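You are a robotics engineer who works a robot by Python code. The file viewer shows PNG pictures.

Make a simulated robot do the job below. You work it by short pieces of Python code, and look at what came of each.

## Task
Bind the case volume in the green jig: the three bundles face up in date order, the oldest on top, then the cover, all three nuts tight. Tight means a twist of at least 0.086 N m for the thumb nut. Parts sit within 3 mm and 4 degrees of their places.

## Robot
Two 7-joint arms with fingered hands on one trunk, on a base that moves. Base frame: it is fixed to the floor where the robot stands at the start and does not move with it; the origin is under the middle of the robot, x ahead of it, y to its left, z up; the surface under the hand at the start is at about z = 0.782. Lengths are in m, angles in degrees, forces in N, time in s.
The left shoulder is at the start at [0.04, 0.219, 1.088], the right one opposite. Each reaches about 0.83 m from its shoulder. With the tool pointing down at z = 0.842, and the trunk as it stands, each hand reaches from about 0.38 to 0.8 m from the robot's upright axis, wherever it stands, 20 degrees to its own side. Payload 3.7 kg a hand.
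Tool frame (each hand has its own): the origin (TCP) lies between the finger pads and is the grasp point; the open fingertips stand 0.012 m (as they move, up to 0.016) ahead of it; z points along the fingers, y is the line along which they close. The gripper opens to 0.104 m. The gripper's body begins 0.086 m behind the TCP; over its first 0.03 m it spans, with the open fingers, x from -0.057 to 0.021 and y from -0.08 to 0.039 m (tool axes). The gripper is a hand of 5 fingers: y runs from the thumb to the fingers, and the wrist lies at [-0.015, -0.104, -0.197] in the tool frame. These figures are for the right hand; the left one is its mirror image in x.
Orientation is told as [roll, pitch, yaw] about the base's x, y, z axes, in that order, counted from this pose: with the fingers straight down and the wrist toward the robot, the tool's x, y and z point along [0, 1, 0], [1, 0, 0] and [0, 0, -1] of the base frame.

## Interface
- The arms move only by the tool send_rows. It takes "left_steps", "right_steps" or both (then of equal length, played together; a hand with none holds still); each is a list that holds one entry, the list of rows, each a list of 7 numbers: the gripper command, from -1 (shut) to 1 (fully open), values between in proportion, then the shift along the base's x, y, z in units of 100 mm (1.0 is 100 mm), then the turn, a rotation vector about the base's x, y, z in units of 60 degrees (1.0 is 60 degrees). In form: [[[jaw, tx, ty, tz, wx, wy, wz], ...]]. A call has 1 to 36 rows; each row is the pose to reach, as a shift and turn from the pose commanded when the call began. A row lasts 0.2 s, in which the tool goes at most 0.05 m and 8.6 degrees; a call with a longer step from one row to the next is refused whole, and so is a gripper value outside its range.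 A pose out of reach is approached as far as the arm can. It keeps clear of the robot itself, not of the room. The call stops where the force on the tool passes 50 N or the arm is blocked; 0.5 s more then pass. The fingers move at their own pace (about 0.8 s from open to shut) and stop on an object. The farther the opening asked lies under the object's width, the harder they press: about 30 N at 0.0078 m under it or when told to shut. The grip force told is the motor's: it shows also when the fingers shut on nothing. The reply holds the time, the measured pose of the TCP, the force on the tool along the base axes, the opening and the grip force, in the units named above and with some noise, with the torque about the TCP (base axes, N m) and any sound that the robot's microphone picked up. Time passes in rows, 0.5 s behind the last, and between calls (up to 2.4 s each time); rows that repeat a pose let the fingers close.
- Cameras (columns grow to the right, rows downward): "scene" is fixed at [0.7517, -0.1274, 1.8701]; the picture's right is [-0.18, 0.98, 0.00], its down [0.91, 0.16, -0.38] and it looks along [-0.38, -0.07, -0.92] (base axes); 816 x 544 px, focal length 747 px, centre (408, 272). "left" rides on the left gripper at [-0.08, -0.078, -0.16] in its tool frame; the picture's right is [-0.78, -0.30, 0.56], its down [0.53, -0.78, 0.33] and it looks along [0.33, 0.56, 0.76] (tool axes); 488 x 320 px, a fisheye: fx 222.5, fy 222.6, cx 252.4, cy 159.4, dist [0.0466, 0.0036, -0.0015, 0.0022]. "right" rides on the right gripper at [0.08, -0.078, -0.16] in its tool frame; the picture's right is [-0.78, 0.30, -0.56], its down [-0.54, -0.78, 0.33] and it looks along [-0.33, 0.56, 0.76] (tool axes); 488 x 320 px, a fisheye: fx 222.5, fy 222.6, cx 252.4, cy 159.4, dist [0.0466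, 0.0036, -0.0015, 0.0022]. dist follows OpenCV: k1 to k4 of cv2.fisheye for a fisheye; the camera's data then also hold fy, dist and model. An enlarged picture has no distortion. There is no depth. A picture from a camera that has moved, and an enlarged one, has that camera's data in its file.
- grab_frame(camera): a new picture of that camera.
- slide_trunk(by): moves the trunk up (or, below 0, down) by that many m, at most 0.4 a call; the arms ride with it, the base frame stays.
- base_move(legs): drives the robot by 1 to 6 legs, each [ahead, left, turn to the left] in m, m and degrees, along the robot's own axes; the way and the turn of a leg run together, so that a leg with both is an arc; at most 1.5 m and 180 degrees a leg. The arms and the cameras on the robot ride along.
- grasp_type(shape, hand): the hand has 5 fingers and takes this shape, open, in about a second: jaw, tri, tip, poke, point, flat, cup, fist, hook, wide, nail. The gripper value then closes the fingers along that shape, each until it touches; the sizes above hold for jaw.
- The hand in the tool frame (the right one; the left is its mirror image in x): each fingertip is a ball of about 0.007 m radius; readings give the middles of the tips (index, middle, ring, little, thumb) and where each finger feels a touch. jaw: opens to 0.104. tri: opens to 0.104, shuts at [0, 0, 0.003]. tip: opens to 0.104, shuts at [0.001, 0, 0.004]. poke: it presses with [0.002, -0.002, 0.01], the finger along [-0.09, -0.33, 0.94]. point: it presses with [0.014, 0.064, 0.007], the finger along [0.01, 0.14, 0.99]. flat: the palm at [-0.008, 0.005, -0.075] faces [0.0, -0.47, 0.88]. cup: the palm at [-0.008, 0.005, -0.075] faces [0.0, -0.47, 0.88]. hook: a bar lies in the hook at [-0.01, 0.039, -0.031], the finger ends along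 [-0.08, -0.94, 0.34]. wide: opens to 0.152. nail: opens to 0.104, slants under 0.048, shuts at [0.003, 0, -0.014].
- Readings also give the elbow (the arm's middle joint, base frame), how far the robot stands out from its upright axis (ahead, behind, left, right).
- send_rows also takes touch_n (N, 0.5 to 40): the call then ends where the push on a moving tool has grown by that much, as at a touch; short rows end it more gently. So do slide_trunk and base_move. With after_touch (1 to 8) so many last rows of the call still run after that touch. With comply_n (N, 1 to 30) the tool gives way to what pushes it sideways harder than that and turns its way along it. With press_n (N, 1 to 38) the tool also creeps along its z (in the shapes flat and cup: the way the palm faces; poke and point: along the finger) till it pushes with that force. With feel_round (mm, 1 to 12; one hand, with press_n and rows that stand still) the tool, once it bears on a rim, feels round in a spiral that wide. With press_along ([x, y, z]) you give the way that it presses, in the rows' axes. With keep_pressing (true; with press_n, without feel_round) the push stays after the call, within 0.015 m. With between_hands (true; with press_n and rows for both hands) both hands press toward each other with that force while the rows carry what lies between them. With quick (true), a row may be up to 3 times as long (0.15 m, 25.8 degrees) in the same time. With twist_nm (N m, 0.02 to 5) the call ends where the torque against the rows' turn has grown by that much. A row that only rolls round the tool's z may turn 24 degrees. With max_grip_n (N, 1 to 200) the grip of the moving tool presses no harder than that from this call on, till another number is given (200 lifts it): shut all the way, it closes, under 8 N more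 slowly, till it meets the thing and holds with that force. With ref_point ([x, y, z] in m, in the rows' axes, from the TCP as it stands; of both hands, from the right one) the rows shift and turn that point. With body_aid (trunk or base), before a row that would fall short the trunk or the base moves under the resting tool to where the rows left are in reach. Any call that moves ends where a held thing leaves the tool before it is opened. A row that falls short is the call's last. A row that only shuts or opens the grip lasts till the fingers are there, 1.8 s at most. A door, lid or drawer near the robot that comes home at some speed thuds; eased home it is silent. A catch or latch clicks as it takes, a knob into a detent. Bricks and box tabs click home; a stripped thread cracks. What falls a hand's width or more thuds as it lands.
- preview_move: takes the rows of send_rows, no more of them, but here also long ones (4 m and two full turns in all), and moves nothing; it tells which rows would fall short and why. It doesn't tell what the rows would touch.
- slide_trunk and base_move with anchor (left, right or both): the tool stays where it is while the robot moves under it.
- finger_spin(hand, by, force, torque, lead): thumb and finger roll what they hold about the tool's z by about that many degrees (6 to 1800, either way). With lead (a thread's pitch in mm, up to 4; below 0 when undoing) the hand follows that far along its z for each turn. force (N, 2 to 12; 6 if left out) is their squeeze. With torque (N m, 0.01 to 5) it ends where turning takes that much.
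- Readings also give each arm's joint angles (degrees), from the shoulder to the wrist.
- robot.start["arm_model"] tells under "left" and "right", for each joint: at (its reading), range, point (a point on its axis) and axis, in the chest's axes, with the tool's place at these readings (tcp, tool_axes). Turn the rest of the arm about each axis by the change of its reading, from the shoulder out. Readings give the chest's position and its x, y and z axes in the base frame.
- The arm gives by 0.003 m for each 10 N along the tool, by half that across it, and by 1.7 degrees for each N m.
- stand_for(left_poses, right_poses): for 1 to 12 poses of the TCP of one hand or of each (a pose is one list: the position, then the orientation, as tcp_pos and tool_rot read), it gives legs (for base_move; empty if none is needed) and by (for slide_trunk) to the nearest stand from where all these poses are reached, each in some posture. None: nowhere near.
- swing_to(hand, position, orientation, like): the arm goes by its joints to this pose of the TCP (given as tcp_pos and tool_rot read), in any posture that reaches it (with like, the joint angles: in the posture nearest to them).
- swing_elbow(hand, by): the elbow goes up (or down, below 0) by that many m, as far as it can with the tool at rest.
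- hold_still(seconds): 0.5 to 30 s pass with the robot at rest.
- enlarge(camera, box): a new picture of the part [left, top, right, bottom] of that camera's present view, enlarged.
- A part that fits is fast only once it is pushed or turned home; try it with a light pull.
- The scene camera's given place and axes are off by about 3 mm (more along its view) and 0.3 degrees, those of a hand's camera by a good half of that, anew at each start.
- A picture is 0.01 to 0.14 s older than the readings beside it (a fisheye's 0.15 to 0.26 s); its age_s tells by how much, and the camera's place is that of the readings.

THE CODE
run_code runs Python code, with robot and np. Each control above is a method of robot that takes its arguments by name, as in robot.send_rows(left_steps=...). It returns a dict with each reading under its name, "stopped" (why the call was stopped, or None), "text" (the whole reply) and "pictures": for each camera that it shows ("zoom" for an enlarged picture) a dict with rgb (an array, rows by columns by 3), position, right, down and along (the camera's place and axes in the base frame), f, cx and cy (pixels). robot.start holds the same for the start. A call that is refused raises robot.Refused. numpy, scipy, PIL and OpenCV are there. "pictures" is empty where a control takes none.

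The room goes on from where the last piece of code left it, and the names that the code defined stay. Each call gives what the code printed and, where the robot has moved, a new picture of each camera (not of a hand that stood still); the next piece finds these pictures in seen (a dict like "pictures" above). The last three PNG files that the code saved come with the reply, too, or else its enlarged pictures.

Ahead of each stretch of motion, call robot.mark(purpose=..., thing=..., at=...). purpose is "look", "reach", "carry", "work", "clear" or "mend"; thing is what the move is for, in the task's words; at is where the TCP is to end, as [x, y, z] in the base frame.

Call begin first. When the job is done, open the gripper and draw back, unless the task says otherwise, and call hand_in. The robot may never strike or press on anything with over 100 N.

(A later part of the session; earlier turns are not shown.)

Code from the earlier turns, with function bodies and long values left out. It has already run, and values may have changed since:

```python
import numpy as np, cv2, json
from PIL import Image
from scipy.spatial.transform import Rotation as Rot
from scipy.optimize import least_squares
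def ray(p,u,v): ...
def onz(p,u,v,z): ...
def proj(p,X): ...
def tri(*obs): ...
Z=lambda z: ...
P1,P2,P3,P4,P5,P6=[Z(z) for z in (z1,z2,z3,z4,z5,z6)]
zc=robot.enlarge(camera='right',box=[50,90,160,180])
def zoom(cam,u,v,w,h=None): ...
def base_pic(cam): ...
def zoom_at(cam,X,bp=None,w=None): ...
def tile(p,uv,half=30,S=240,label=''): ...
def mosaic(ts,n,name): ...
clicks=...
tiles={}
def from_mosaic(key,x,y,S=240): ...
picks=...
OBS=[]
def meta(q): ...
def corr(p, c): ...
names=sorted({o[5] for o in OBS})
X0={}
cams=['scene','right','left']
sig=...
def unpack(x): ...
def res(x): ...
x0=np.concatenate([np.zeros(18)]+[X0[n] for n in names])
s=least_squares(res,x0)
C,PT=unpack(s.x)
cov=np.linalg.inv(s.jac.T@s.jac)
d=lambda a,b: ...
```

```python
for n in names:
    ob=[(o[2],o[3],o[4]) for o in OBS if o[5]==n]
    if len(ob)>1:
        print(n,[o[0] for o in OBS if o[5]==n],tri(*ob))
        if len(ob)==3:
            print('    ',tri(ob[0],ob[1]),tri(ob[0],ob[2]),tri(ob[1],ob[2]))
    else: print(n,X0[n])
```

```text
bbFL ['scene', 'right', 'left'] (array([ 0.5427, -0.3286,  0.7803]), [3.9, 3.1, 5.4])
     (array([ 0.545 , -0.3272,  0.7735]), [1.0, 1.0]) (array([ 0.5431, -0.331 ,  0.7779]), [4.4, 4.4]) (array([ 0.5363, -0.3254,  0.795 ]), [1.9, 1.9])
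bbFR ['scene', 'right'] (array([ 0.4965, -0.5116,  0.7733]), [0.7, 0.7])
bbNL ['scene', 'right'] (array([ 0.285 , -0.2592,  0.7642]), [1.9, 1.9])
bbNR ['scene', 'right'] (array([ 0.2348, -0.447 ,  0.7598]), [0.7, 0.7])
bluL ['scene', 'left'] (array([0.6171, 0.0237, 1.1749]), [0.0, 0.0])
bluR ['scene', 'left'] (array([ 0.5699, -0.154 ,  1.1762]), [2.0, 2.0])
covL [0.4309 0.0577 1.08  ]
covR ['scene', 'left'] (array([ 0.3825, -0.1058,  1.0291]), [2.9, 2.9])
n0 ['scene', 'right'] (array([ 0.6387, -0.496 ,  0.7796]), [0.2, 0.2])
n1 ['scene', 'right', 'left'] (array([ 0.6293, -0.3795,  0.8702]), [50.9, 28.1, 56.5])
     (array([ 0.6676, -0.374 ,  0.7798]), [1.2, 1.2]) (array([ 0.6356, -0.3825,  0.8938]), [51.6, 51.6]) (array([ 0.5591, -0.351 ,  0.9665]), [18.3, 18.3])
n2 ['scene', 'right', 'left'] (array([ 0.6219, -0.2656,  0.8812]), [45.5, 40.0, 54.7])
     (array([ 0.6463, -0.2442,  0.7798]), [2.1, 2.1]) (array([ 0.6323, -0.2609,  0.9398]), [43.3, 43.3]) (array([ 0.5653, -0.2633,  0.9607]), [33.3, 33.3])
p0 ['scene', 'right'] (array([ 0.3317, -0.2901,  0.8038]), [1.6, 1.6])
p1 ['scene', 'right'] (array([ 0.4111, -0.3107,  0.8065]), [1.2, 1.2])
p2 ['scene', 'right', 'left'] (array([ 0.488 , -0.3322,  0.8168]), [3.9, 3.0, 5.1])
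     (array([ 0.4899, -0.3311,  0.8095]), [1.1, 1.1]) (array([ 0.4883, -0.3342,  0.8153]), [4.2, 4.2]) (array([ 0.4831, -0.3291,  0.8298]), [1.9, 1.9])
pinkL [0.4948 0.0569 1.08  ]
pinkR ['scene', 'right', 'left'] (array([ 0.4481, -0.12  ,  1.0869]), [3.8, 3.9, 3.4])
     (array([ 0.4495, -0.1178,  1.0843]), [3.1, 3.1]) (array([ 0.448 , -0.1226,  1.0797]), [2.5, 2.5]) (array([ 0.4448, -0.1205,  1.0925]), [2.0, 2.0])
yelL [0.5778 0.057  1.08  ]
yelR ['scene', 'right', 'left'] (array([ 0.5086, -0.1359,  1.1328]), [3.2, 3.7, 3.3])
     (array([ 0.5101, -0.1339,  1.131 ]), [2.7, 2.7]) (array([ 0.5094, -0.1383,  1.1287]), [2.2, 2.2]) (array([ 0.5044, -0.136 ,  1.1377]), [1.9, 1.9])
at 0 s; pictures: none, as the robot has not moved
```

```python
OBS=[(o[:5]+({'n1':'n0','n2':'n1'}.get(o[5],o[5]),) if o[0]=='left' else o) for o in OBS]
def solve(show=True):
    global names,C,PT,s
    names=sorted({o[5] for o in OBS})
    for n in names:
        ob=[(o[2],o[3],o[4]) for o in OBS if o[5]==n]
        if len(ob)>1: X0[n]=tri(*ob)[0]
    x0=np.concatenate([np.zeros(18)]+[X0[n] for n in names])
    s=least_squares(res,x0); C,PT=unpack(s.x)
    cov=np.linalg.inv(s.jac.T@s.jac)
    print('cost',s.cost)
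    for c in cams: print(c,C[c][:3]*1000,np.degrees(C[c][3:]))
    for i,n in enumerate(names): print(n,PT[n],np.sqrt(np.diag(cov)[18+3*i:21+3*i])*1000)
    print(d('p0','p1'),d('p1','p2'),d('bbNR','bbNL'),d('bbFR','bbFL'),d('bbNL','bbFL'),d('bbNR','bbFR'),d('bluR','bluL'))
    for a,b in [('p0','p2'),('bbNL','bbFL'),('bbNR','bbFR'),('covR','covL'),('pinkR','pinkL'),('yelR','yelL'),('bluR','bluL')]:
        w=PT[b]-PT[a]; print(a,b,np.degrees(np.arctan2(w[1],w[0])),np.linalg.norm(w))
solve()
```

```text
cost 4.766173910126855
scene [ 1.2416 -1.2064 -0.8725] [ 0.4245 -0.0039 -0.0512]
right [ 1.0391 -0.3576  1.3189] [-0.029   0.0875  0.1623]
left [-0.2839  1.0399 -0.2945] [-0.0201 -0.1732  0.0195]
bbFL [ 0.5388 -0.3263  0.7904] [1.987  1.977  4.5537]
bbFR [ 0.4912 -0.5067  0.7904] [1.9586 2.9083 4.5557]
bbNL [ 0.2857 -0.2591  0.7904] [1.9043 1.7538 4.5592]
bbNR [ 0.238  -0.4396  0.7904] [2.1356 2.5432 4.5623]
bluL [0.6117 0.0231 1.1811] [1.8987 1.7415 1.9043]
bluR [ 0.5655 -0.152   1.1811] [1.6677 1.3198 1.901 ]
covL [0.4295 0.0712 1.0465] [1.5056 2.1381 3.0625]
covR [ 0.3831 -0.104   1.0465] [1.4751 1.392  3.0494]
n0 [ 0.6313 -0.4925  0.7937] [2.4049 2.8202 4.4946]
n1 [ 0.6598 -0.3726  0.7936] [2.4817 2.201  4.4956]
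n2 [ 0.6391 -0.2451  0.7937] [2.3374 1.745  4.4977]
p0 [ 0.3307 -0.2892  0.8262] [1.717  1.7713 4.1862]
p1 [ 0.4078 -0.3096  0.8262] [1.665 1.839 4.182]
p2 [ 0.4848 -0.3299  0.8262] [1.7719 1.9233 4.178 ]
pinkL [0.4921 0.0545 1.0915] [1.5695 1.9364 2.3634]
pinkR [ 0.4459 -0.1205  1.0915] [1.3942 1.3378 2.3464]
yelL [0.5518 0.0388 1.1365] [1.7481 1.855  2.1415]
yelR [ 0.5057 -0.1362  1.1365] [1.489  1.3118 2.1227]
0.07973865961263839 0.07966035338282756 0.1867385466920058 0.18660421262201976 0.2618206341422637 0.2619881174015565 0.18106825152099973
p0 p2 -14.784966617667287 0.15939895404217808
bbNL bbFL -14.875399045933955 0.2618206341422637
bbNR bbFR -14.845969289751402 0.2619881174015565
covR covL 75.18200774143106 0.1811817296637643
pinkR pinkL 75.20645030523265 0.18104333931001812
yelR yelL 75.25945290607027 0.18095936304434884
bluR bluL 75.21493626231454 0.18106825152099973
at 0 s; pictures: none, as the robot has not moved
```

```python
_res0=res
def res(x):
    C,P=unpack(x); dd=lambda a,b:np.linalg.norm(P[a]-P[b])
    return np.concatenate([_res0(x),[(dd('p0','p2')-0.16)/0.0003,(dd('bluR','bluL')-0.182)/0.0004]])
solve()
psi=np.radians(-14.8); e1=np.array([np.cos(psi),np.sin(psi),0]); e2=np.array([-np.sin(psi),np.cos(psi),0]); ez=np.array([0,0,1.])
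E=np.stack([e1,e2,ez],1)
W=lambda s,t,z:E@np.array([s,t,z])
T=lambda X:np.asarray(X)@E
for n in names: print(n,T(PT[n]))
AM=robot.start['arm_model']
R0=np.array([[0,1,0],[1,0,0],[0,0,-1.]]).T
def rpy2R(r): return Rot.from_euler('xyz',r,degrees=True).as_matrix()@R0
def R2rpy(R): return Rot.from_matrix(R@R0.T).as_euler('xyz',degrees=True)
def fk(h,q,chest=None):
    m=AM[h]; R=np.eye(3); t=np.zeros(3); pts=[]
    for i in range(7):
        a=np.array(m['axis'][i]); a=a/np.linalg.norm(a); p=np.array(m['point'][i])
        pts.append(R@p+t)
        Ri=Rot.from_rotvec(a*np.radians(q[i]-m['at'][i])).as_matrix()
        t=R@(p-Ri@p)+t; R=R@Ri
    c=np.array(robot.start['chest position']) if chest is None else np.array(chest)
    return R@np.array(m['tcp'])+t+c, R@np.array(m['tool_axes']).T, np.array(pts)+c
def ik(h,p,R,q0,w=0.002,chest=None):
    lo,hi=np.array(AM[h]['range']).T
    q0=np.clip(q0,lo+.5,hi-.5)
    def f(q):
        P,RR,_=fk(h,q,chest)
        return np.concatenate([(P-p)*100,Rot.from_matrix(RR@R.T).as_rotvec()*30,w*np.radians(q-q0)])
    s=least_squares(f,q0,bounds=(lo,hi)); return s.x,np.linalg.norm(s.fun[:6])
Rrack=np.stack([ez,e1,e2],1)
def Rjig(tilt=0): return Rot.from_rotvec(-e1*np.radians(tilt)).as_matrix()@np.stack([e1,-ez,e2],1)
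print(np.linalg.det(Rrack),Rjig(8)[:,2],R2rpy(Rrack),R2rpy(Rjig(8)))
rng=np.random.default_rng(0); lo,hi=np.array(AM['right']['range']).T
for nm,p,R in [('rack',W(0.469,0.018,0.96),Rrack),('jig',W(0.476,-0.343,0.845),Rjig(8))]:
    sol=[]
    for i in range(25):
        q,e=ik('right',p,R,rng.uniform(lo,hi))
        if e<0.05: sol.append(q)
    print(nm)
    for q in sorted(sol,key=lambda q:(np.sign(q[5]),q[1])): print(np.round(q),fk('right',q)[2][3])
```

```text
cost 5.04433814087898
scene [ 0.9837 -0.8792 -3.275 ] [ 0.4069  0.0028 -0.0548]
right [1.057  0.1324 1.3969] [-0.0421  0.0962  0.1531]
left [-0.5678  1.1681 -0.1031] [-0.0179 -0.1884  0.0162]
bbFL [ 0.5395 -0.3269  0.7878] [1.7464 1.6621 2.12  ]
bbFR [ 0.4917 -0.5081  0.7878] [1.8419 1.8659 2.1242]
bbNL [ 0.2854 -0.2594  0.7878] [1.7839 1.6378 2.1286]
bbNR [ 0.2374 -0.4407  0.7878] [1.9037 1.7987 2.132 ]
bluL [0.6126 0.0238 1.1802] [1.4179 1.3592 1.3777]
bluR [ 0.5661 -0.152   1.1802] [1.3547 1.3167 1.3685]
covL [0.4296 0.0721 1.0451] [1.4982 1.6163 2.1037]
covR [ 0.3831 -0.1038  1.0451] [1.4723 1.3601 2.0846]
n0 [ 0.6324 -0.4939  0.7911] [1.841  1.8442 2.0404]
n1 [ 0.661  -0.3735  0.7911] [1.7891 1.7251 2.0397]
n2 [ 0.6401 -0.2454  0.7911] [1.7347 1.6561 2.0381]
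p0 [ 0.3305 -0.2897  0.8239] [1.665  1.5761 1.878 ]
p1 [ 0.4079 -0.3102  0.8238] [1.6566 1.5778 1.8772]
p2 [ 0.4852 -0.3306  0.8239] [1.6641 1.5903 1.8656]
pinkL [0.4925 0.0554 1.0903] [1.4747 1.4742 1.4787]
pinkR [ 0.4461 -0.1204  1.0903] [1.3628 1.3232 1.4514]
yelL [0.5524 0.0395 1.1354] [1.4931 1.4431 1.4238]
yelR [ 0.5062 -0.1362  1.1354] [1.3513 1.3081 1.3954]
0.08004905200346327 0.0799670608109197 0.1874997297086155 0.1873651940477553 0.26287570125413984 0.2630550498768614 0.1818860695719028
p0 p2 -14.788185069872997 0.1600160536059276
bbNL bbFL -14.878403591771722 0.26287570125413984
bbNR bbFR -14.849041643991706 0.2630550498768614
covR covL 75.19065929430468 0.1819119293637361
pinkR pinkL 75.21857520770483 0.1817549783619573
yelR yelL 75.26280978495491 0.18169197680035898
bluR bluL 75.21620934694593 0.1818860695719028
bbFL [ 0.6051 -0.1783  0.7878]
bbFR [ 0.6052 -0.3657  0.7878]
bbNL [ 0.3422 -0.1779  0.7878]
bbNR [ 0.3421 -0.3654  0.7878]
bluL [0.5862 0.1795 1.1802]
bluR [ 0.5862 -0.0024  1.1802]
covL [0.3969 0.1794 1.0451]
covR [ 0.3969 -0.0025  1.0451]
n0 [ 0.7375 -0.316   0.7911]
n1 [ 0.7345 -0.1923  0.7911]
n2 [ 0.6816 -0.0738  0.7911]
p0 [ 0.3935 -0.1957  0.8239]
p1 [ 0.4736 -0.1957  0.8238]
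p2 [ 0.5536 -0.1956  0.8239]
pinkL [0.462  0.1793 1.0903]
pinkR [ 0.4621 -0.0024  1.0903]
yelL [0.524  0.1793 1.1354]
yelR [ 0.5242 -0.0024  1.1354]
1.0 [ 0.253   0.9574 -0.1392] [ 90.    0.  -14.8] [  -0.    82.  -104.8]
rack
[ 10. -23.  26. 128.  54. -82.  33.] [ 0.1103 -0.1034  0.8001]
[  6. -14.  19. 128.  57. -73.  40.] [ 0.0922 -0.1501  0.7819]
[  6. -13.  19. 128.  58. -72.  40.] [ 0.0908 -0.1543  0.7808]
[  4.  -7.  15. 128.  59. -67.  44.] [ 0.0822 -0.1845  0.7747]
[  3.  -4.  13. 128.  60. -63.  46.] [ 0.0778 -0.2028  0.7727]
[ 23.  62. -45. 128. -24. -15. 172.] [ 0.1183 -0.4916  0.9446]
[  32.   65.  -55.  128.  -37.  -18. -172.] [ 0.1292 -0.4992  0.9674]
[  88.   66. -120.  128.  -59.  -37. -136.] [ 0.1854 -0.5013  1.0727]
[  10.  -23.   26.  128. -126.   82. -147.] [ 0.1103 -0.1034  0.8001]
[   5.  -11.   17.  128. -122.   70. -139.] [ 0.0873 -0.1658  0.778 ]
[   1.   18.   -0.  128. -120.   43. -119.] [ 0.0648 -0.318   0.7869]
[   1.   25.   -5.  128. -121.   36. -113.] [ 0.0661 -0.3542  0.8015]
[  10.   52.  -27.  128. -158.   15.  -60.] [ 0.0947 -0.4622  0.8908]
[  12.   53.  -29.  128. -164.   15.  -54.] [ 0.0975 -0.4669  0.8975]
[  12.   53.  -29.  128. -164.   15.  -54.] [ 0.0975 -0.4669  0.8975]
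[ 109.   56. -147.  128.  119.   50.   55.] [ 0.2223 -0.4757  1.1328]
[ 109.   56. -147.  128.  119.   50.   55.] [ 0.2223 -0.4757  1.1328]
[-60. 142.  13. 128. 121.  69.  67.] [ 0.2699 -0.4086  1.1993]
jig
[  93.   23.  115.   78.  -94. -110.    7.] [ 0.3266 -0.3571  1.0966]
[   2.   54.   28.   78.   94. -110.   93.] [ 0.0643 -0.481   0.9099]
[-32.  85.  16.  78. 135. -78.  79.] [ 0.0448 -0.5353  1.0589]
[-66.  88.  45.  78. 141. -75.  75.] [ 0.051  -0.5363  1.0777]
[ 61.  91. -84.  78. 143. -75.  74.] [ 0.0535 -0.5363  1.0837]
[ 60.  91. -83.  78. 143. -75.  74.] [ 0.0535 -0.5363  1.0838]
[ 77.  91. -99.  78. 143. -75.  74.] [ 0.0528 -0.5363  1.0822]
[  98.   91. -120.   78.  142.  -75.   75.] [ 0.0519 -0.5363  1.08  ]
[ -43.  121.  -24.   78. -164.  -68.   39.] [ 0.1595 -0.495   1.1908]
[ -43.  121.  -24.   78. -164.  -68.   39.] [ 0.1595 -0.495   1.1908]
[ -43.  121.  -24.   78. -164.  -68.   39.] [ 0.1595 -0.495   1.1908]
[ -49.  128.  -29.   78. -150.  -72.   30.] [ 0.1949 -0.4736  1.1989]
[ 127.   47.  147.   78.   37.   75. -154.] [ 0.2158 -0.4596  1.1991]
[  6.  50.  31.  78. -92. 115. -87.] [ 0.0777 -0.4675  0.8935]
[ -53.   88.   33.   78.  -40.   76. -104.] [ 0.0497 -0.5362  1.0742]
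[  37.   91.  -61.   78.  -36.   74. -106.] [ 0.0545 -0.5363  1.0863]
[  31.   91.  -55.   78.  -36.   74. -106.] [ 0.0548 -0.5363  1.087 ]
[ 120.   92. -141.   78.  -39.   76. -104.] [ 0.0504 -0.5363  1.0762]
at 0 s; pictures: none, as the robot has not moved
```

```python
def cp(q,cam): return corr(q,C[cam])
def onplane(p,u,v,n,c):
    o,d=ray(p,u,v); return o+d*(c-o@n)/(d@n)
Pc=cp(Z(zc),'right')
for nm,uv in dict(pink_top=(233,27),pink_low=(262,250),pink_lowb=(274,258),yel_low=(346,178),yel_lowb=(356,186),blu_low=(429,106),cov_top=(78,156),cov_low=(180,325),rail_pink=(272,262),rail_pink_b=(276,286),rail_back=(293,251),rail_yel=(351,187),rail_yel_b=(348,217),base=(160,380),rail_cov=(197,340)).items():
    print(nm,T(onplane(Pc,*uv,e2,-0.0024)))
ST={'right':robot.start,'left':robot.start}
CMD={h:[np.array(robot.start[h+'_tcp_pos']),rpy2R(robot.start[h+'_tool_rot'])] for h in('left','right')}
jaw=lambda w:float(np.clip(-1+2*w/0.104,-1,1))
def rows_of(h,poses,frm=None):
    p0,Rr=frm or CMD[h]
    return [[float(g)]+[float(a) for a in (p-p0)*10]+[float(a) for a in np.degrees(Rot.from_matrix(R@Rr.T).as_rotvec())/60] for p,R,g in poses]
def slerp(Ra,Rb,u): return Rot.from_rotvec(Rot.from_matrix(Rb@Ra.T).as_rotvec()*u).as_matrix()@Ra
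sm=lambda u:np.clip(u,0,1)**2*(3-2*np.clip(u,0,1))
def line(a,b,n,ease=True):
    out=[]
    for i in range(1,n+1):
        u=sm(i/n) if ease else i/n
        out.append((a[0]+(b[0]-a[0])*u,slerp(a[1],b[1],u),a[2]+(b[2]-a[2])*u))
    return out
cur=(CMD['right'][0],CMD['right'][1],1.0)
pre=(W(0.466,-0.03,0.962),Rrack,jaw(0.03))
gr=(W(0.466,0.018,0.962),Rrack,jaw(0.03))
up=(W(0.466,0.018,0.99),Rrack,jaw(0.03))
out=(W(0.466,-0.19,0.99),Rrack,jaw(0.03))
jg=(W(0.476,-0.343,0.85),Rjig(8),jaw(0.03))
poses=line(cur,pre,12,False)+[gr,up]+line(up,out,4,False)+line(out,jg,12,False)
r=robot.preview_move(right_steps=[rows_of('right',poses)])
print(r['text']); print(r.keys())
r=robot.grab_frame(camera='scene'); print(r['text'],r.keys())
```

```text
pink_top [ 0.4618 -0.0024  1.091 ]
pink_low [ 0.4606 -0.0024  0.8786]
pink_lowb [ 0.468  -0.0024  0.8566]
yel_low [ 0.523  -0.0024  0.9189]
yel_lowb [ 0.532  -0.0024  0.9001]
blu_low [ 0.5869 -0.0024  0.9613]
cov_top [ 0.3946 -0.0024  1.0452]
cov_low [ 0.4008 -0.0024  0.8336]
rail_pink [ 0.4662 -0.0024  0.852 ]
rail_pink_b [ 0.4671 -0.0024  0.8065]
rail_back [ 0.4822 -0.0024  0.851 ]
rail_yel [ 0.5278 -0.0024  0.9024]
rail_yel_b [ 0.5276 -0.0024  0.8573]
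base [ 0.3751 -0.0024  0.7588]
rail_cov [ 0.4061 -0.0024  0.7921]
every row is in reach
right fingertips at the last pose, as now bent (base frame): [[0.376, -0.459, 0.793], [0.36, -0.454, 0.792], [0.342, -0.453, 0.792], [0.323, -0.467, 0.797], [0.374, -0.442, 0.909]]
dict_keys(['stopped', 'text', 'every row is in reach', 'right fingertips at the last pose, as now bent (base frame)', 'pictures'])
taken dict_keys(['stopped', 'text', 'taken', 'pictures'])
at 0 s; pictures: scene
```

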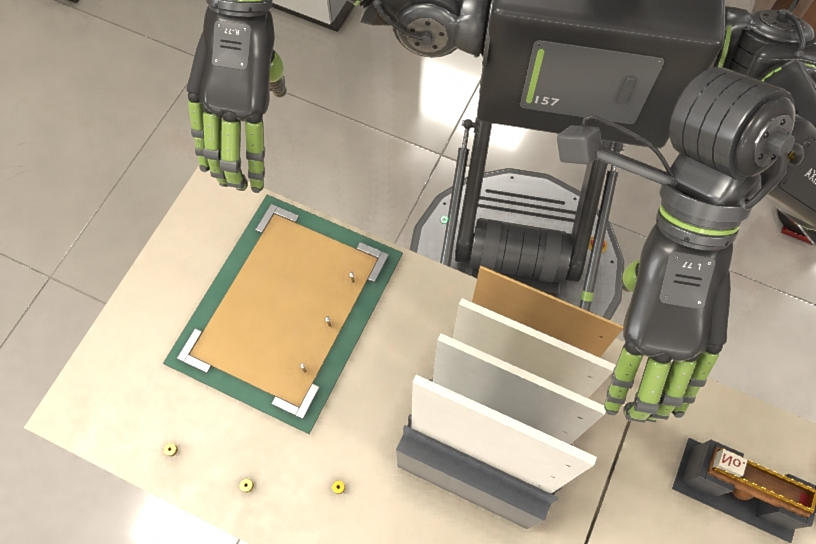

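```python
LAST={}
GR={'left':1.0,'right':1.0}
def brief(r,hs=('right',)):
    print('t',r.get('t'),'stopped:',r['stopped'])
    for h in hs:
        print(h,'tcp(s,t,z)',T(r[h+'_tcp_pos']),'rot',r[h+'_tool_rot'],'F(s,t,z)',np.round(T(r[h+'_force']),1),'M',np.round(T(r[h+'_torque']),3),'open',r[h+'_opening'],'grip',r[h+'_gripper_force'])
        print('   q',r[h+'_joint angles'],'elbow',r[h+'_elbow'])
    known=('t:','left_','right_','trunk travel','robot x','stands out','chest ')
    for l in r['text'].split('\n'):
        if not l.startswith(known) or any(w in l for w in('touch','mean')): print('   >',l)
def go(right=None,left=None,show=True,**kw):
    a={}
    if right is not None: a['right_steps']=[rows_of('right',right)]
    if left is not None: a['left_steps']=[rows_of('left',left)]
    r=robot.send_rows(**a,**kw); LAST['r']=r
    hs=[]
    for h,ps in(('right',right),('left',left)):
        if ps is None: continue
        hs.append(h); GR[h]=ps[-1][2]
        if r['stopped'] or any(k in kw for k in('press_n','comply_n')):
            CMD[h]=[np.array(r[h+'_tcp_pos']),rpy2R(r[h+'_tool_rot'])]
        else: CMD[h]=[ps[-1][0].copy(),ps[-1][1].copy()]
    if show: brief(r,hs)
    return r
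now=lambda h='right':(CMD[h][0].copy(),CMD[h][1].copy(),GR[h])
robot.mark(purpose='reach',thing='09 APR bundle',at=[float(a) for a in gr[0]])
r=go(line(now(),pre,17))
print(r['right_fingertips'])
Q=zoom_at('scene',W(0.466,-0.04,0.962))
Q2=zoom('scene',*proj(seen['scene'],W(0.44,-0.08,0.962))[0],240,160)
```

```text
t 4.7 stopped: None
right tcp(s,t,z) [ 0.464  -0.0295  0.9629] rot [90.0, 0.2, -14.9] F(s,t,z) [0.6 1.3 0.2] M [ 0.003 -0.01   0.   ] open 0.0292 grip 0.0
   q [-4.7, 42.2, -2.8, 129.1, -111.6, 23.9, -110.8] elbow [0.0426, -0.4322, 0.8509]
   > right joints allow a turn about the tool's z of: [360.0, -10.0]
[[0.0051, 0.0221, 0.0043], [-0.0119, 0.0223, 0.0042], [-0.0264, 0.0232, 0.0001], [-0.0428, 0.0253, -0.0126], [0.0004, -0.0231, 0.0032]]
at 5 s; pictures: scene, right, 080_zoom.png, 081_zoom.png
```

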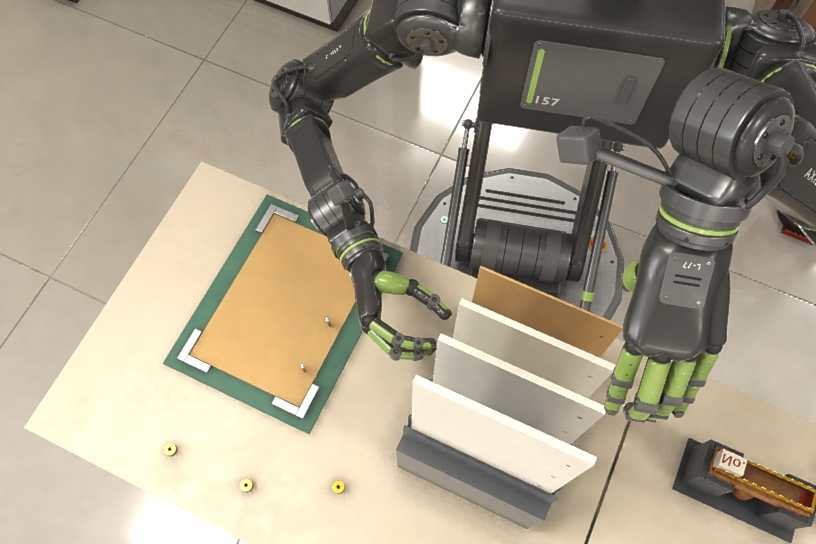

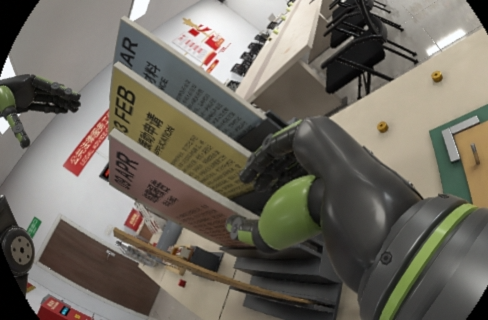

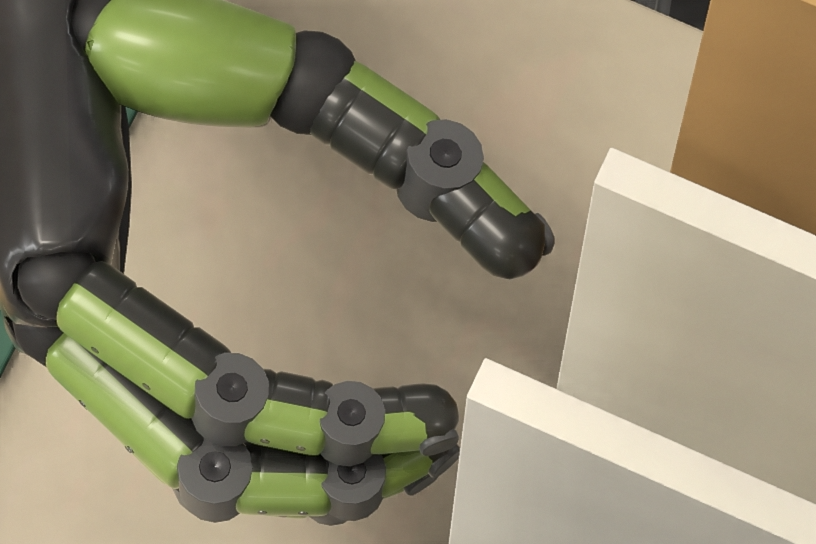

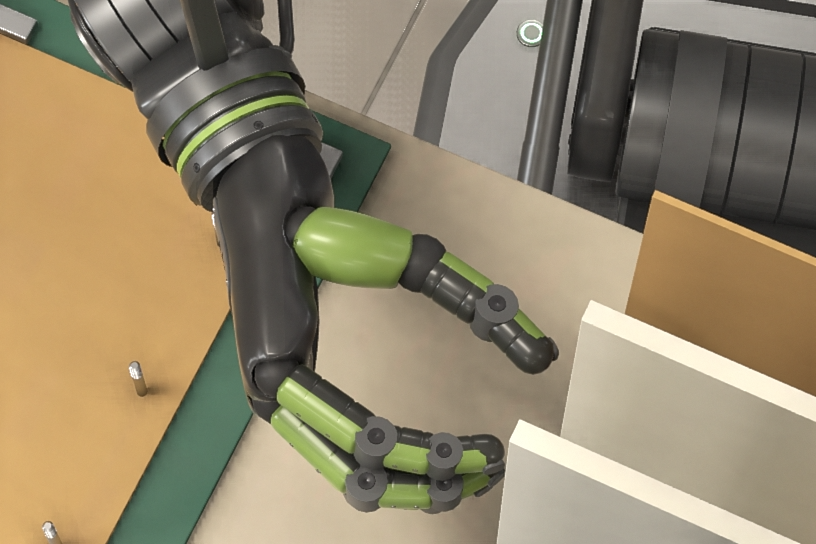

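```python
def pose(r,h='right'): return np.array(r[h+'_tcp_pos']),rpy2R(r[h+'_tool_rot'])
p,R=pose(r); Qc=cp(Q,'scene')
def intool(u,v,x): 
    X=onplane(Qc,u,v,R[:,0],R[:,0]@p+x); return (X-p)@R
for nm,(u,v,x) in dict(thumbtip=(510,243,0.0004),thumbIP=(446,152,0.012),thumbMCP=(315,82,0.004),idxtip=(425,418,0.005),idxDIP=(351,411,0.016),idxPIP=(231,386,0.018),idxMCP=(52,287,0.012),midDIP=(352,472,-0.003),midPIP=(214,465,-0.003),midPIPout=(205,520,-0.02),midDIPout=(352,520,-0.02),knuckle=(20,350,-0.011)).items():
    print(nm,intool(u,v,x))
print(r['right_fingertips'])
im=Q['rgb'].copy()
for t in r['right_fingertips']:
    u,v=proj(Qc,p+R@np.array(t))[0]; cv2.circle(im,(int(u),int(v)),int(0.007*Q['f']/0.93),(255,0,0),1)
Image.fromarray(im).save('ov.png')
Q3=zoom('right',245,200,110,110)
im=Q3['rgb'].copy(); Q3c=cp(Q3,'right')
for t in r['right_fingertips']:
    X=p+R@np.array(t); u,v=proj(Q3c,X)[0]; cv2.circle(im,(int(u),int(v)),int(0.007*Q3['f']/np.linalg.norm(X-Q3c['position'])),(255,0,0),1)
for s_ in (0.4615,0.4695,0.524,0.532):
    a=proj(Q3c,np.array([W(s_,-0.0024,0.9),W(s_,-0.0024,1.05)])); cv2.line(im,tuple(a[0].astype(int)),tuple(a[1].astype(int)),(0,255,255),1)
Image.fromarray(im).resize((976,976),Image.BICUBIC).save('ov2.png')
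```

```text
thumbtip [ 0.0004 -0.0207  0.0047]
thumbIP [ 0.012  -0.0297 -0.015 ]
thumbMCP [ 0.004  -0.0353 -0.0485]
idxtip [0.005  0.0242 0.0049]
idxDIP [ 0.016   0.0327 -0.0085]
idxPIP [ 0.018   0.0389 -0.0332]
idxMCP [ 0.012   0.0336 -0.0778]
midDIP [-0.003   0.0393 -0.005 ]
midPIP [-0.003   0.0503 -0.0321]
midPIPout [-0.02    0.0577 -0.031 ]
midDIPout [-0.02    0.0443 -0.0024]
knuckle [-0.011   0.0428 -0.0823]
[[0.0051, 0.0221, 0.0043], [-0.0119, 0.0223, 0.0042], [-0.0264, 0.0232, 0.0001], [-0.0428, 0.0253, -0.0126], [0.0004, -0.0231, 0.0032]]
at 5 s; pictures: ov.png, ov2.png
```

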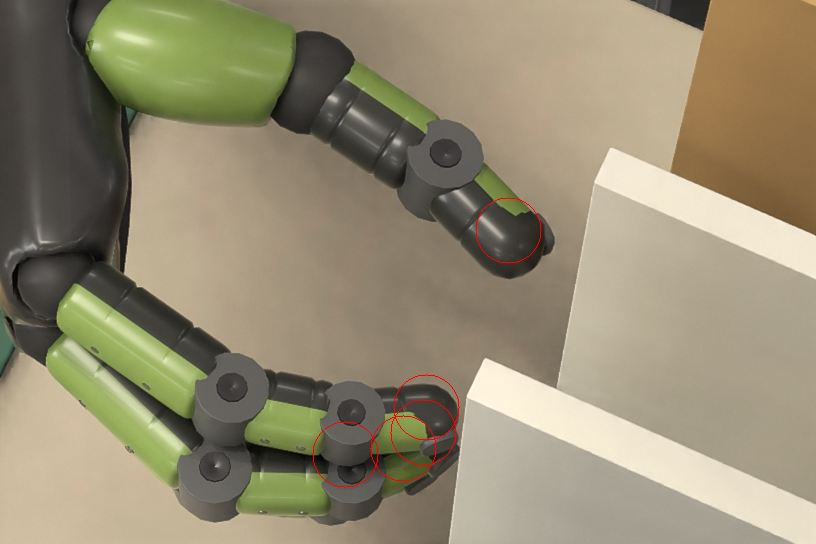

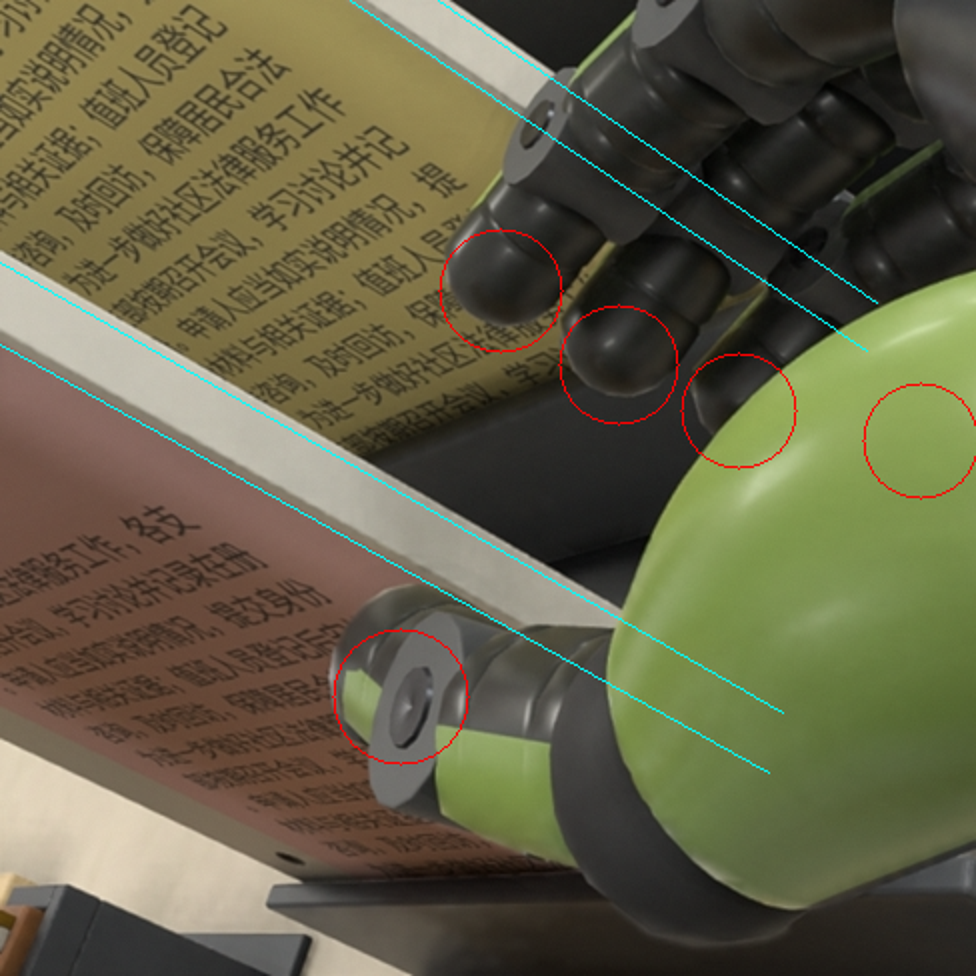

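```python
a=now(); g=(W(0.466,0.0165,0.962),Rrack,jaw(0.03))
ps=line(a,g,5)
ps[-1]=(g[0],g[1],jaw(0.022))
ps+=[(g[0],g[1],-1.0)]*3
r=go(ps)
print(r['text'])
p,R=pose(r)
q=seen['right']; print((q['position']-p)@R)
```

```text
t 7.7 stopped: None
right tcp(s,t,z) [0.4657 0.0164 0.9639] rot [89.9, -0.3, -14.9] F(s,t,z) [3.2 0.5 0.7] M [ 0.009 -0.308 -0.03 ] open 0.0 grip 29.8
   q [1.5, 31.6, -8.2, 129.0, -125.6, 30.8, -105.4] elbow [0.0679, -0.384, 0.8213]
   > left_mean force: [-0.32, -0.11, -0.09]
   > right_mean force: [1.87, -1.18, 0.3]
   > right_touch: [[0.0071, 0.0008, 0.0038], [-0.0115, 0.001, 0.0029], [-0.0277, 0.0008, 0.0015], [-0.0441, 0.0008, -0.0111], [0.001, -0.0072, 0.0027]]
   > right joints allow a turn about the tool's z of: [360.0, -140.0]
t: 7.7
left_tcp_pos: [0.5152, 0.0288, 1.2296]
left_tool_rot: [0.1, 0.1, -0.1]
left_force: [0.7, 0.1, 0.0]
left_mean force: [-0.32, -0.11, -0.09]
left_torque: [-0.03, -0.01, 0.04]
left_opening: 0.1037
left_gripper_force: 0.0
left_shape: jaw
left_fingertips: [[-0.0059, 0.0578, 0.0031], [0.0107, 0.0588, 0.0032], [0.0277, 0.0603, 0.0], [0.0423, 0.0562, -0.0194], [0.0002, -0.0593, 0.0021]]
left_joint angles: [113.1, 6.6, -53.5, 67.1, 61.4, -114.9, 49.5]
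left_elbow: [0.3254, 0.2391, 1.223]
right_tcp_pos: [0.4544, -0.1031, 0.9639]
right_tool_rot: [89.9, -0.3, -14.9]
right_force: [3.2, -0.3, 0.7]
right_mean force: [1.87, -1.18, 0.3]
right_torque: [-0.07, -0.3, -0.03]
right_opening: 0.0
right_gripper_force: 29.8
right_shape: jaw
right_fingertips: [[0.0061, 0.0048, 0.0045], [-0.012, 0.0066, 0.0033], [-0.0276, 0.0064, 0.0015], [-0.0443, 0.0048, -0.0112], [-0.0005, -0.0112, 0.0033]]
right_touch: [[0.0071, 0.0008, 0.0038], [-0.0115, 0.001, 0.0029], [-0.0277, 0.0008, 0.0015], [-0.0441, 0.0008, -0.0111], [0.001, -0.0072, 0.0027]]
right_joint angles: [1.5, 31.6, -8.2, 129.0, -125.6, 30.8, -105.4]
right_elbow: [0.0679, -0.384, 0.8213]
right joints allow a turn about the tool's z of: [360.0, -140.0]
trunk travel left (down, up): [-0.325, 0.146]
robot x, y, heading: [0.0029, -0.0001, 0.3]
stands out: [0.591, 0.386, 0.316, 0.456]
chest position: [0.0023, -0.0018, 1.0867]
chest axes: [[1.0, 0.0, -0.0019], [0.0, 1.0, 0.0012], [0.0019, -0.0012, 1.0]]
[ 0.0793 -0.076  -0.206 ]
at 8 s; pictures: scene, right
```

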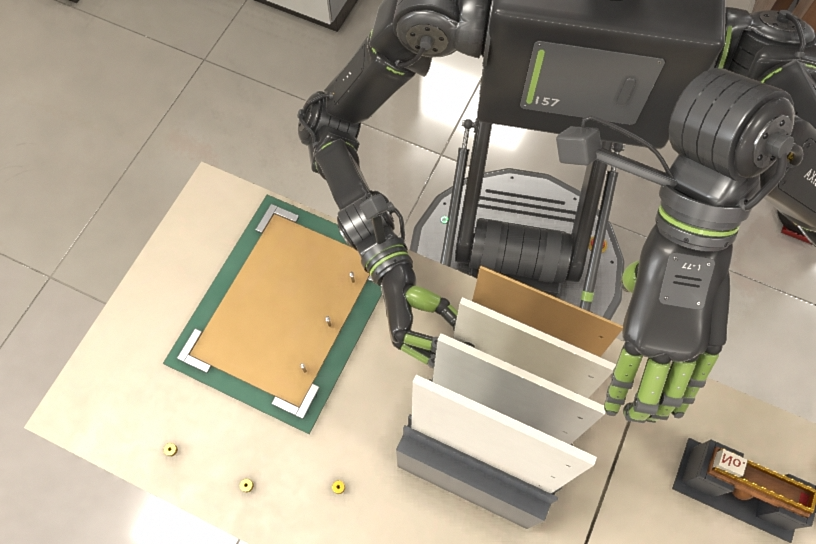

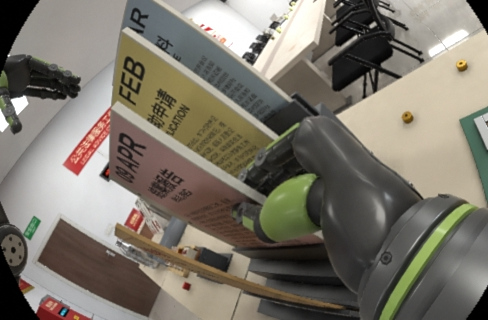

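```python
robot.mark(purpose='carry',thing='09 APR bundle',at=[float(a) for a in W(0.474,-0.343,0.85)])
def outpath(s0,t0,z0,s1,t1,lift=0.052,n=16,R=Rrack):
    ps=[]
    for i in range(1,n+1):
        ps.append((W(s0+0.002*sm(i/2)+(s1-s0-0.002)*sm((i-n+4)/4)*0,t0+(t1-t0)*sm((i-4)/(n-4)),z0+lift*sm(i/7)),R,-1.0))
    return ps
ps=outpath(0.466,0.0165,0.962,0.468,-0.195)
r=go(ps+[ps[-1]]*2)
print(r['pictures'].keys())
```

```text
t 11.6 stopped: None
right tcp(s,t,z) [ 0.4656 -0.1947  1.0146] rot [89.7, 0.1, -14.9] F(s,t,z) [ 0.1  0.5 -2.6] M [-0.181 -0.058 -0.02 ] open 0.0 grip 29.9
   q [-17.4, 42.5, 37.2, 120.8, -67.4, 48.7, -139.0] elbow [-0.0138, -0.442, 0.868]
   > left_mean force: [0.09, -0.16, -0.2]
   > right_mean force: [0.26, -0.14, -2.65]
   > right_touch: [[0.0071, 0.0037, 0.005], [-0.0088, 0.001, 0.0025], [-0.0261, -0.002, -0.0005], -, [0.0015, -0.0051, 0.0028]]
   > right joints allow a turn about the tool's z of: [200.0, -30.0]
dict_keys([])
at 12 s; pictures: scene, right
```

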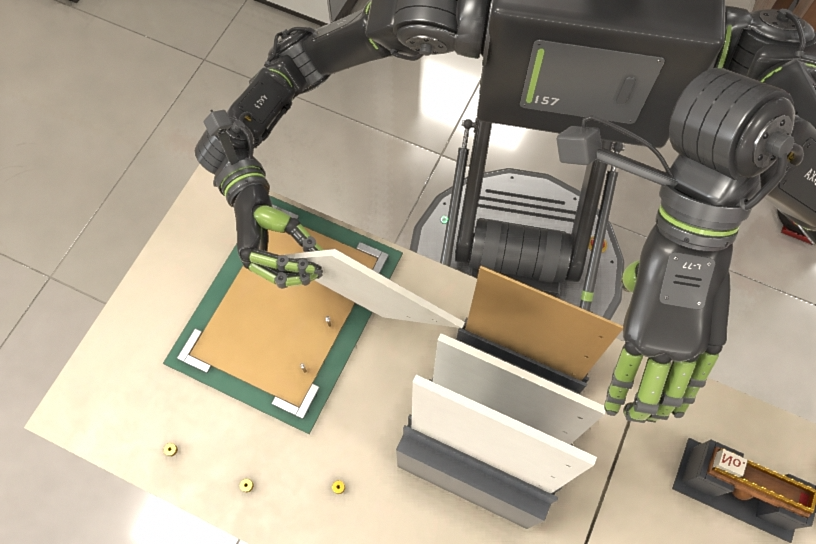

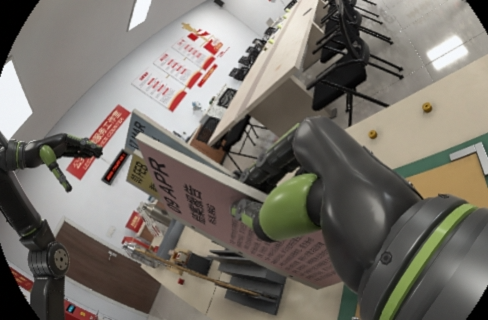

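```python
print(r['text'])
S1=zoom('scene',380,290,210,140)
S2=zoom('right',240,215,230,190)
S3=zoom('left',430,200,116,160)
```

```text
t: 11.6
left_tcp_pos: [0.515, 0.029, 1.2297]
left_tool_rot: [0.1, 0.1, -0.1]
left_force: [-0.2, -0.1, -0.3]
left_mean force: [0.09, -0.16, -0.2]
left_torque: [0.0, -0.01, -0.01]
left_opening: 0.1037
left_gripper_force: 0.0
left_shape: jaw
left_fingertips: [[-0.0059, 0.0578, 0.0031], [0.0107, 0.0588, 0.0032], [0.0277, 0.0603, 0.0], [0.0423, 0.0562, -0.0194], [0.0002, -0.0593, 0.0021]]
left_joint angles: [113.0, 6.8, -53.5, 67.3, 61.3, -114.8, 49.5]
left_elbow: [0.3247, 0.2401, 1.2243]
right_tcp_pos: [0.4004, -0.3072, 1.0146]
right_tool_rot: [89.7, 0.1, -14.9]
right_force: [0.2, 0.5, -2.6]
right_mean force: [0.26, -0.14, -2.65]
right_torque: [-0.19, -0.01, -0.02]
right_opening: 0.0
right_gripper_force: 29.9
right_shape: jaw
right_fingertips: [[0.0055, 0.0071, 0.0054], [-0.0103, 0.0057, 0.0018], [-0.0266, 0.0027, -0.0012], [-0.0425, 0.0008, -0.0135], [0.0022, -0.0102, 0.0022]]
right_touch: [[0.0071, 0.0037, 0.005], [-0.0088, 0.001, 0.0025], [-0.0261, -0.002, -0.0005], -, [0.0015, -0.0051, 0.0028]]
right_joint angles: [-17.4, 42.5, 37.2, 120.8, -67.4, 48.7, -139.0]
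right_elbow: [-0.0138, -0.442, 0.868]
right joints allow a turn about the tool's z of: [200.0, -30.0]
trunk travel left (down, up): [-0.325, 0.146]
robot x, y, heading: [0.0029, -0.0001, 0.3]
stands out: [0.591, 0.386, 0.316, 0.533]
chest position: [0.0013, -0.002, 1.0879]
chest axes: [[1.0, 0.0, -0.0012], [0.0, 1.0, 0.0018], [0.0012, -0.0018, 1.0]]
at 12 s; pictures: 088_zoom.png, 089_zoom.png, 090_zoom.png
```

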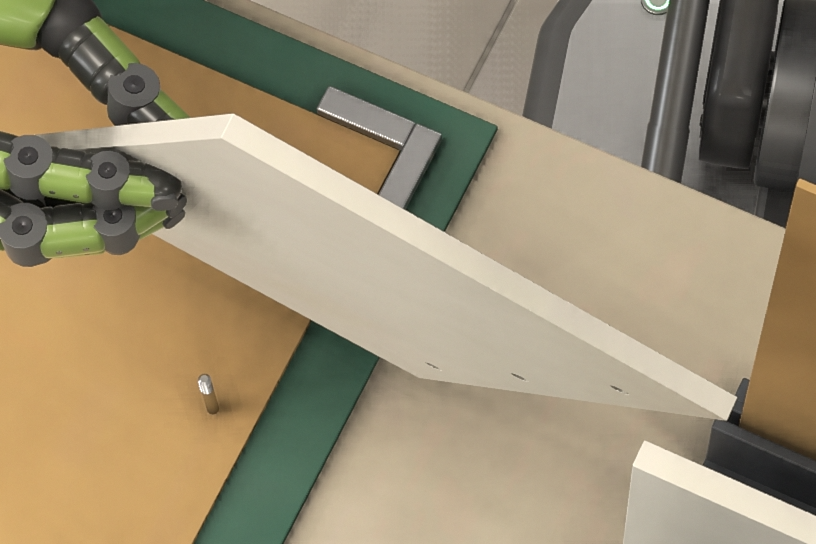

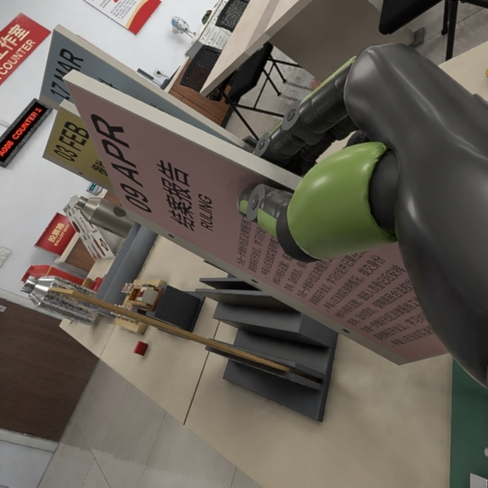

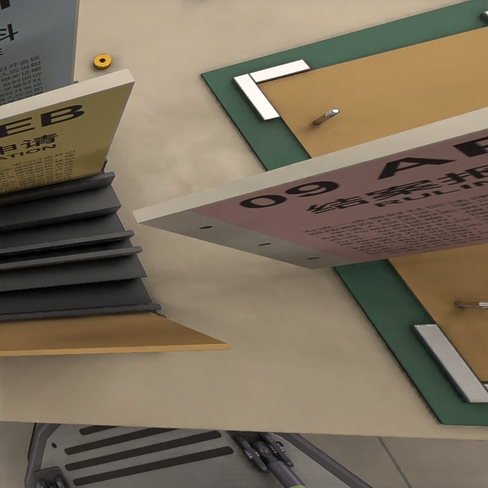

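```python
HA,HB,HC=0.1285,0.004,0.091
def bpt(a,b,c,hb=HB): return np.array([a*HA,b*hb,c*HC])
def hole(i,b,hb=HB): return np.array([0.08*i,b*hb,0.076])
def fitpose(obs,p0,R0_,show=True):
    def f(x):
        Rm=Rot.from_rotvec(x[3:]).as_matrix()@R0_; out=[]
        for q,u,v,L in obs:
            o,d_=ray(q,u,v); w=x[:3]+Rm@L-o; out+=list((w-d_*(w@d_))*1000)
        return np.array(out)
    s=least_squares(f,np.concatenate([p0,np.zeros(3)]))
    if show: print('res mm',np.round(np.linalg.norm(s.fun.reshape(-1,3),axis=1),1))
    return s.x[:3],Rot.from_rotvec(s.x[3:]).as_matrix()@R0_
s1,s2,s3=cp(S1,'scene'),cp(S2,'right'),cp(S3,'left')
obs=[(s1,233,114,bpt(1,-1,-1)),(s1,222,139,bpt(1,1,-1)),(s1,736,397,bpt(1,-1,1)),(s1,727,420,bpt(1,1,1)),(s1,419,377,bpt(-1,1,1)),
(s1,619,389,hole(1,1)),(s1,518,376,hole(0,1)),(s1,432,366,hole(-1,1)),
(s2,66,80,bpt(1,-1,-1)),(s2,401,365,bpt(-1,-1,1)),(s2,346,332,hole(-1,-1)),(s2,170,236,hole(1,-1)),
(s3,139,223,bpt(1,-1,1)),(s3,133,211,bpt(1,1,1)),(s3,206,227,hole(1,-1)),(s3,265,244,hole(0,-1)),(s3,314,259,hole(-1,-1)),(s3,311,269,bpt(-1,-1,1))]
p,R=pose(r)
bp,bR=fitpose(obs,p+R@np.array([0,0,0.07]),R)
def rel(bp,bR,p,R):
    print('centre in tool',(bp-p)@R,'turn in tool deg',np.degrees(Rot.from_matrix(R.T@bR).as_rotvec()),'tcp in bundle',(p-bp)@bR)
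rel(bp,bR,p,R)
for a in(1,-1):
    for c in(1,-1): print(a,c,T(bp+bR@bpt(a,0,c)))
```

```text
res mm [0.9 1.2 0.9 0.9 0.8 0.6 0.4 0.7 2.2 0.2 1.9 2.1 1.6 1.7 0.9 1.2 1.3 0.7]
centre in tool [-0.0448 -0.0075  0.0583] turn in tool deg [  2.4348 -30.2725   9.6886] tcp in bundle [ 0.0098 -0.0001 -0.0732]
1 1 [0.4701 0.0071 1.0326]
1 -1 [ 0.4852 -0.1496  1.1241]
-1 1 [ 0.431  -0.1238  0.8149]
-1 -1 [ 0.4462 -0.2804  0.9064]
at 12 s; pictures: none, as the robot has not moved
```

```python
INH=[(bp-p)@R, R.T@bR]   # bundle in the tool
def Rv(ax,deg): return Rot.from_rotvec(np.asarray(ax,float)*np.radians(deg)).as_matrix()
def corners(P,Rr,inh=None):
    inh=inh or INH
    return np.array([T(P+Rr@(inh[0]+inh[1]@bpt(a,1,c))) for a in(1,-1) for c in(1,-1)])
a=now()
ps=[];n=18
for i in range(1,n+1):
    u=i/n
    Rr=Rv(ez,-30*sm((u-0.35)/0.65))@Rv(e2,86*sm(u))@Rrack
    P=W(0.468+(0.482-0.468)*sm(u),-0.195+(-0.335+0.195)*sm(u),1.014+0.025*sm(u/0.25)-0.099*sm((u-0.35)/0.65))
    ps.append((P,Rr,-1.0))
for P,Rr,g in ps: print(T(P),corners(P,Rr).round(3).tolist())
pr=robot.preview_move(right_steps=[rows_of('right',ps)]); print(pr['text'])
q=np.array(r['right_joint angles'])
for P,Rr,g in ps[::3]+[ps[-1]]:
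    q,e=ik('right',P,Rr,q); print(np.round(q),round(e,3))
```

```text
[ 0.4681 -0.1962  1.0172] [[0.476, 0.005, 1.035], [0.493, -0.152, 1.126], [0.435, -0.124, 0.818], [0.452, -0.281, 0.908]]
[ 0.4685 -0.1998  1.0244] [[0.477, 0.002, 1.042], [0.497, -0.155, 1.132], [0.428, -0.128, 0.826], [0.448, -0.285, 0.916]]
[ 0.469  -0.2054  1.0325] [[0.479, -0.004, 1.05], [0.504, -0.161, 1.138], [0.417, -0.133, 0.837], [0.442, -0.291, 0.925]]
[ 0.4698 -0.2127  1.0381] [[0.481, -0.011, 1.055], [0.513, -0.168, 1.141], [0.402, -0.141, 0.847], [0.434, -0.298, 0.934]]
[ 0.4706 -0.2214  1.039 ] [[0.484, -0.02, 1.054], [0.524, -0.177, 1.137], [0.386, -0.15, 0.855], [0.426, -0.307, 0.938]]
[ 0.4716 -0.2313  1.039 ] [[0.486, -0.03, 1.053], [0.535, -0.187, 1.131], [0.368, -0.159, 0.865], [0.416, -0.316, 0.944]]
[ 0.4727 -0.2421  1.038 ] [[0.49, -0.04, 1.05], [0.546, -0.198, 1.122], [0.35, -0.169, 0.878], [0.406, -0.327, 0.95]]
[ 0.4738 -0.2534  1.0333] [[0.497, -0.052, 1.044], [0.558, -0.211, 1.108], [0.334, -0.177, 0.889], [0.395, -0.336, 0.954]]
[ 0.475  -0.265   1.0256] [[0.508, -0.065, 1.034], [0.569, -0.227, 1.089], [0.322, -0.182, 0.9], [0.384, -0.344, 0.956]]
[ 0.4762 -0.2766  1.0156] [[0.52, -0.079, 1.021], [0.58, -0.245, 1.068], [0.313, -0.184, 0.911], [0.373, -0.35, 0.957]]
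[ 0.4773 -0.2879  1.0039] [[0.534, -0.093, 1.007], [0.588, -0.263, 1.044], [0.309, -0.183, 0.921], [0.363, -0.353, 0.957]]
[ 0.4784 -0.2987  0.9914] [[0.548, -0.108, 0.992], [0.594, -0.282, 1.019], [0.31, -0.181, 0.93], [0.356, -0.355, 0.956]]
[ 0.4794 -0.3086  0.9788] [[0.562, -0.123, 0.978], [0.598, -0.301, 0.995], [0.314, -0.178, 0.938], [0.35, -0.356, 0.955]]
[ 0.4802 -0.3173  0.9668] [[0.574, -0.138, 0.964], [0.6, -0.317, 0.972], [0.32, -0.176, 0.945], [0.347, -0.356, 0.953]]
[ 0.481  -0.3246  0.9562] [[0.584, -0.15, 0.952], [0.601, -0.332, 0.953], [0.328, -0.174, 0.95], [0.345, -0.355, 0.951]]
[ 0.4815 -0.3302  0.9477] [[0.592, -0.161, 0.942], [0.601, -0.342, 0.938], [0.336, -0.173, 0.954], [0.344, -0.354, 0.949]]
[ 0.4819 -0.3338  0.942 ] [[0.597, -0.167, 0.936], [0.6, -0.349, 0.928], [0.341, -0.172, 0.956], [0.344, -0.354, 0.948]]
[ 0.482 -0.335  0.94 ] [[0.599, -0.17, 0.933], [0.6, -0.352, 0.924], [0.343, -0.172, 0.956], [0.344, -0.354, 0.947]]
every row is in reach
right fingertips at the last pose, as now bent (base frame): [[0.387, -0.447, 0.934], [0.374, -0.438, 0.935], [0.359, -0.428, 0.936], [0.34, -0.426, 0.937], [0.382, -0.445, 0.951]]
[ -17.   43.   37.  120.  -67.   49. -138.] 0.0
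[ -20.   51.   43.  119.  -66.   52. -124.] 0.0
[ -25.   58.   49.  114.  -63.   61. -109.] 0.0
[-32.  61.  55. 110. -64.  69. -91.] 0.0
[-38.  61.  58. 108. -66.  73. -73.] 0.0
[-42.  60.  57. 106. -67.  72. -61.] 0.0
[-43.  59.  57. 106. -67.  72. -59.] 0.0
at 12 s; pictures: scene
```

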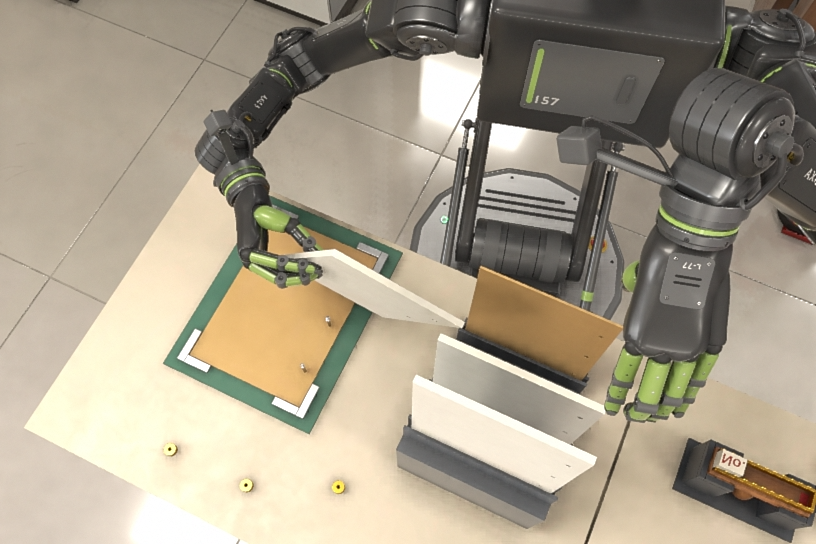

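```python
r=go(ps+[ps[-1]]*2)
print(r['right_fingertips'])
```

```text
t 15.7 stopped: None
right tcp(s,t,z) [ 0.4812 -0.335   0.9409] rot [87.4, 85.9, -47.3] F(s,t,z) [ 0.1  0.1 -2.8] M [-0.223 -0.018  0.   ] open 0.0 grip 29.8
   q [-44.1, 59.8, 58.5, 106.8, -66.7, 71.4, -58.3] elbow [-0.0507, -0.5027, 0.9776]
   > left_mean force: [-0.03, 0.25, 0.3]
   > right_mean force: [-0.19, 0.31, -2.37]
   > right_touch: [[0.0059, 0.0018, 0.0045], [-0.0116, 0.001, 0.004], [-0.0276, 0.0002, 0.0009], [-0.0417, -0.0026, -0.0107], [-0.0004, -0.0071, 0.0028]]
   > right joints allow a turn about the tool's z of: [110.0, -100.0]
[[0.0062, 0.0061, 0.0047], [-0.0115, 0.0055, 0.0031], [-0.0285, 0.0052, 0.0], [-0.042, 0.0016, -0.0124], [-0.0002, -0.0113, 0.0031]]
at 16 s; pictures: scene, right
```

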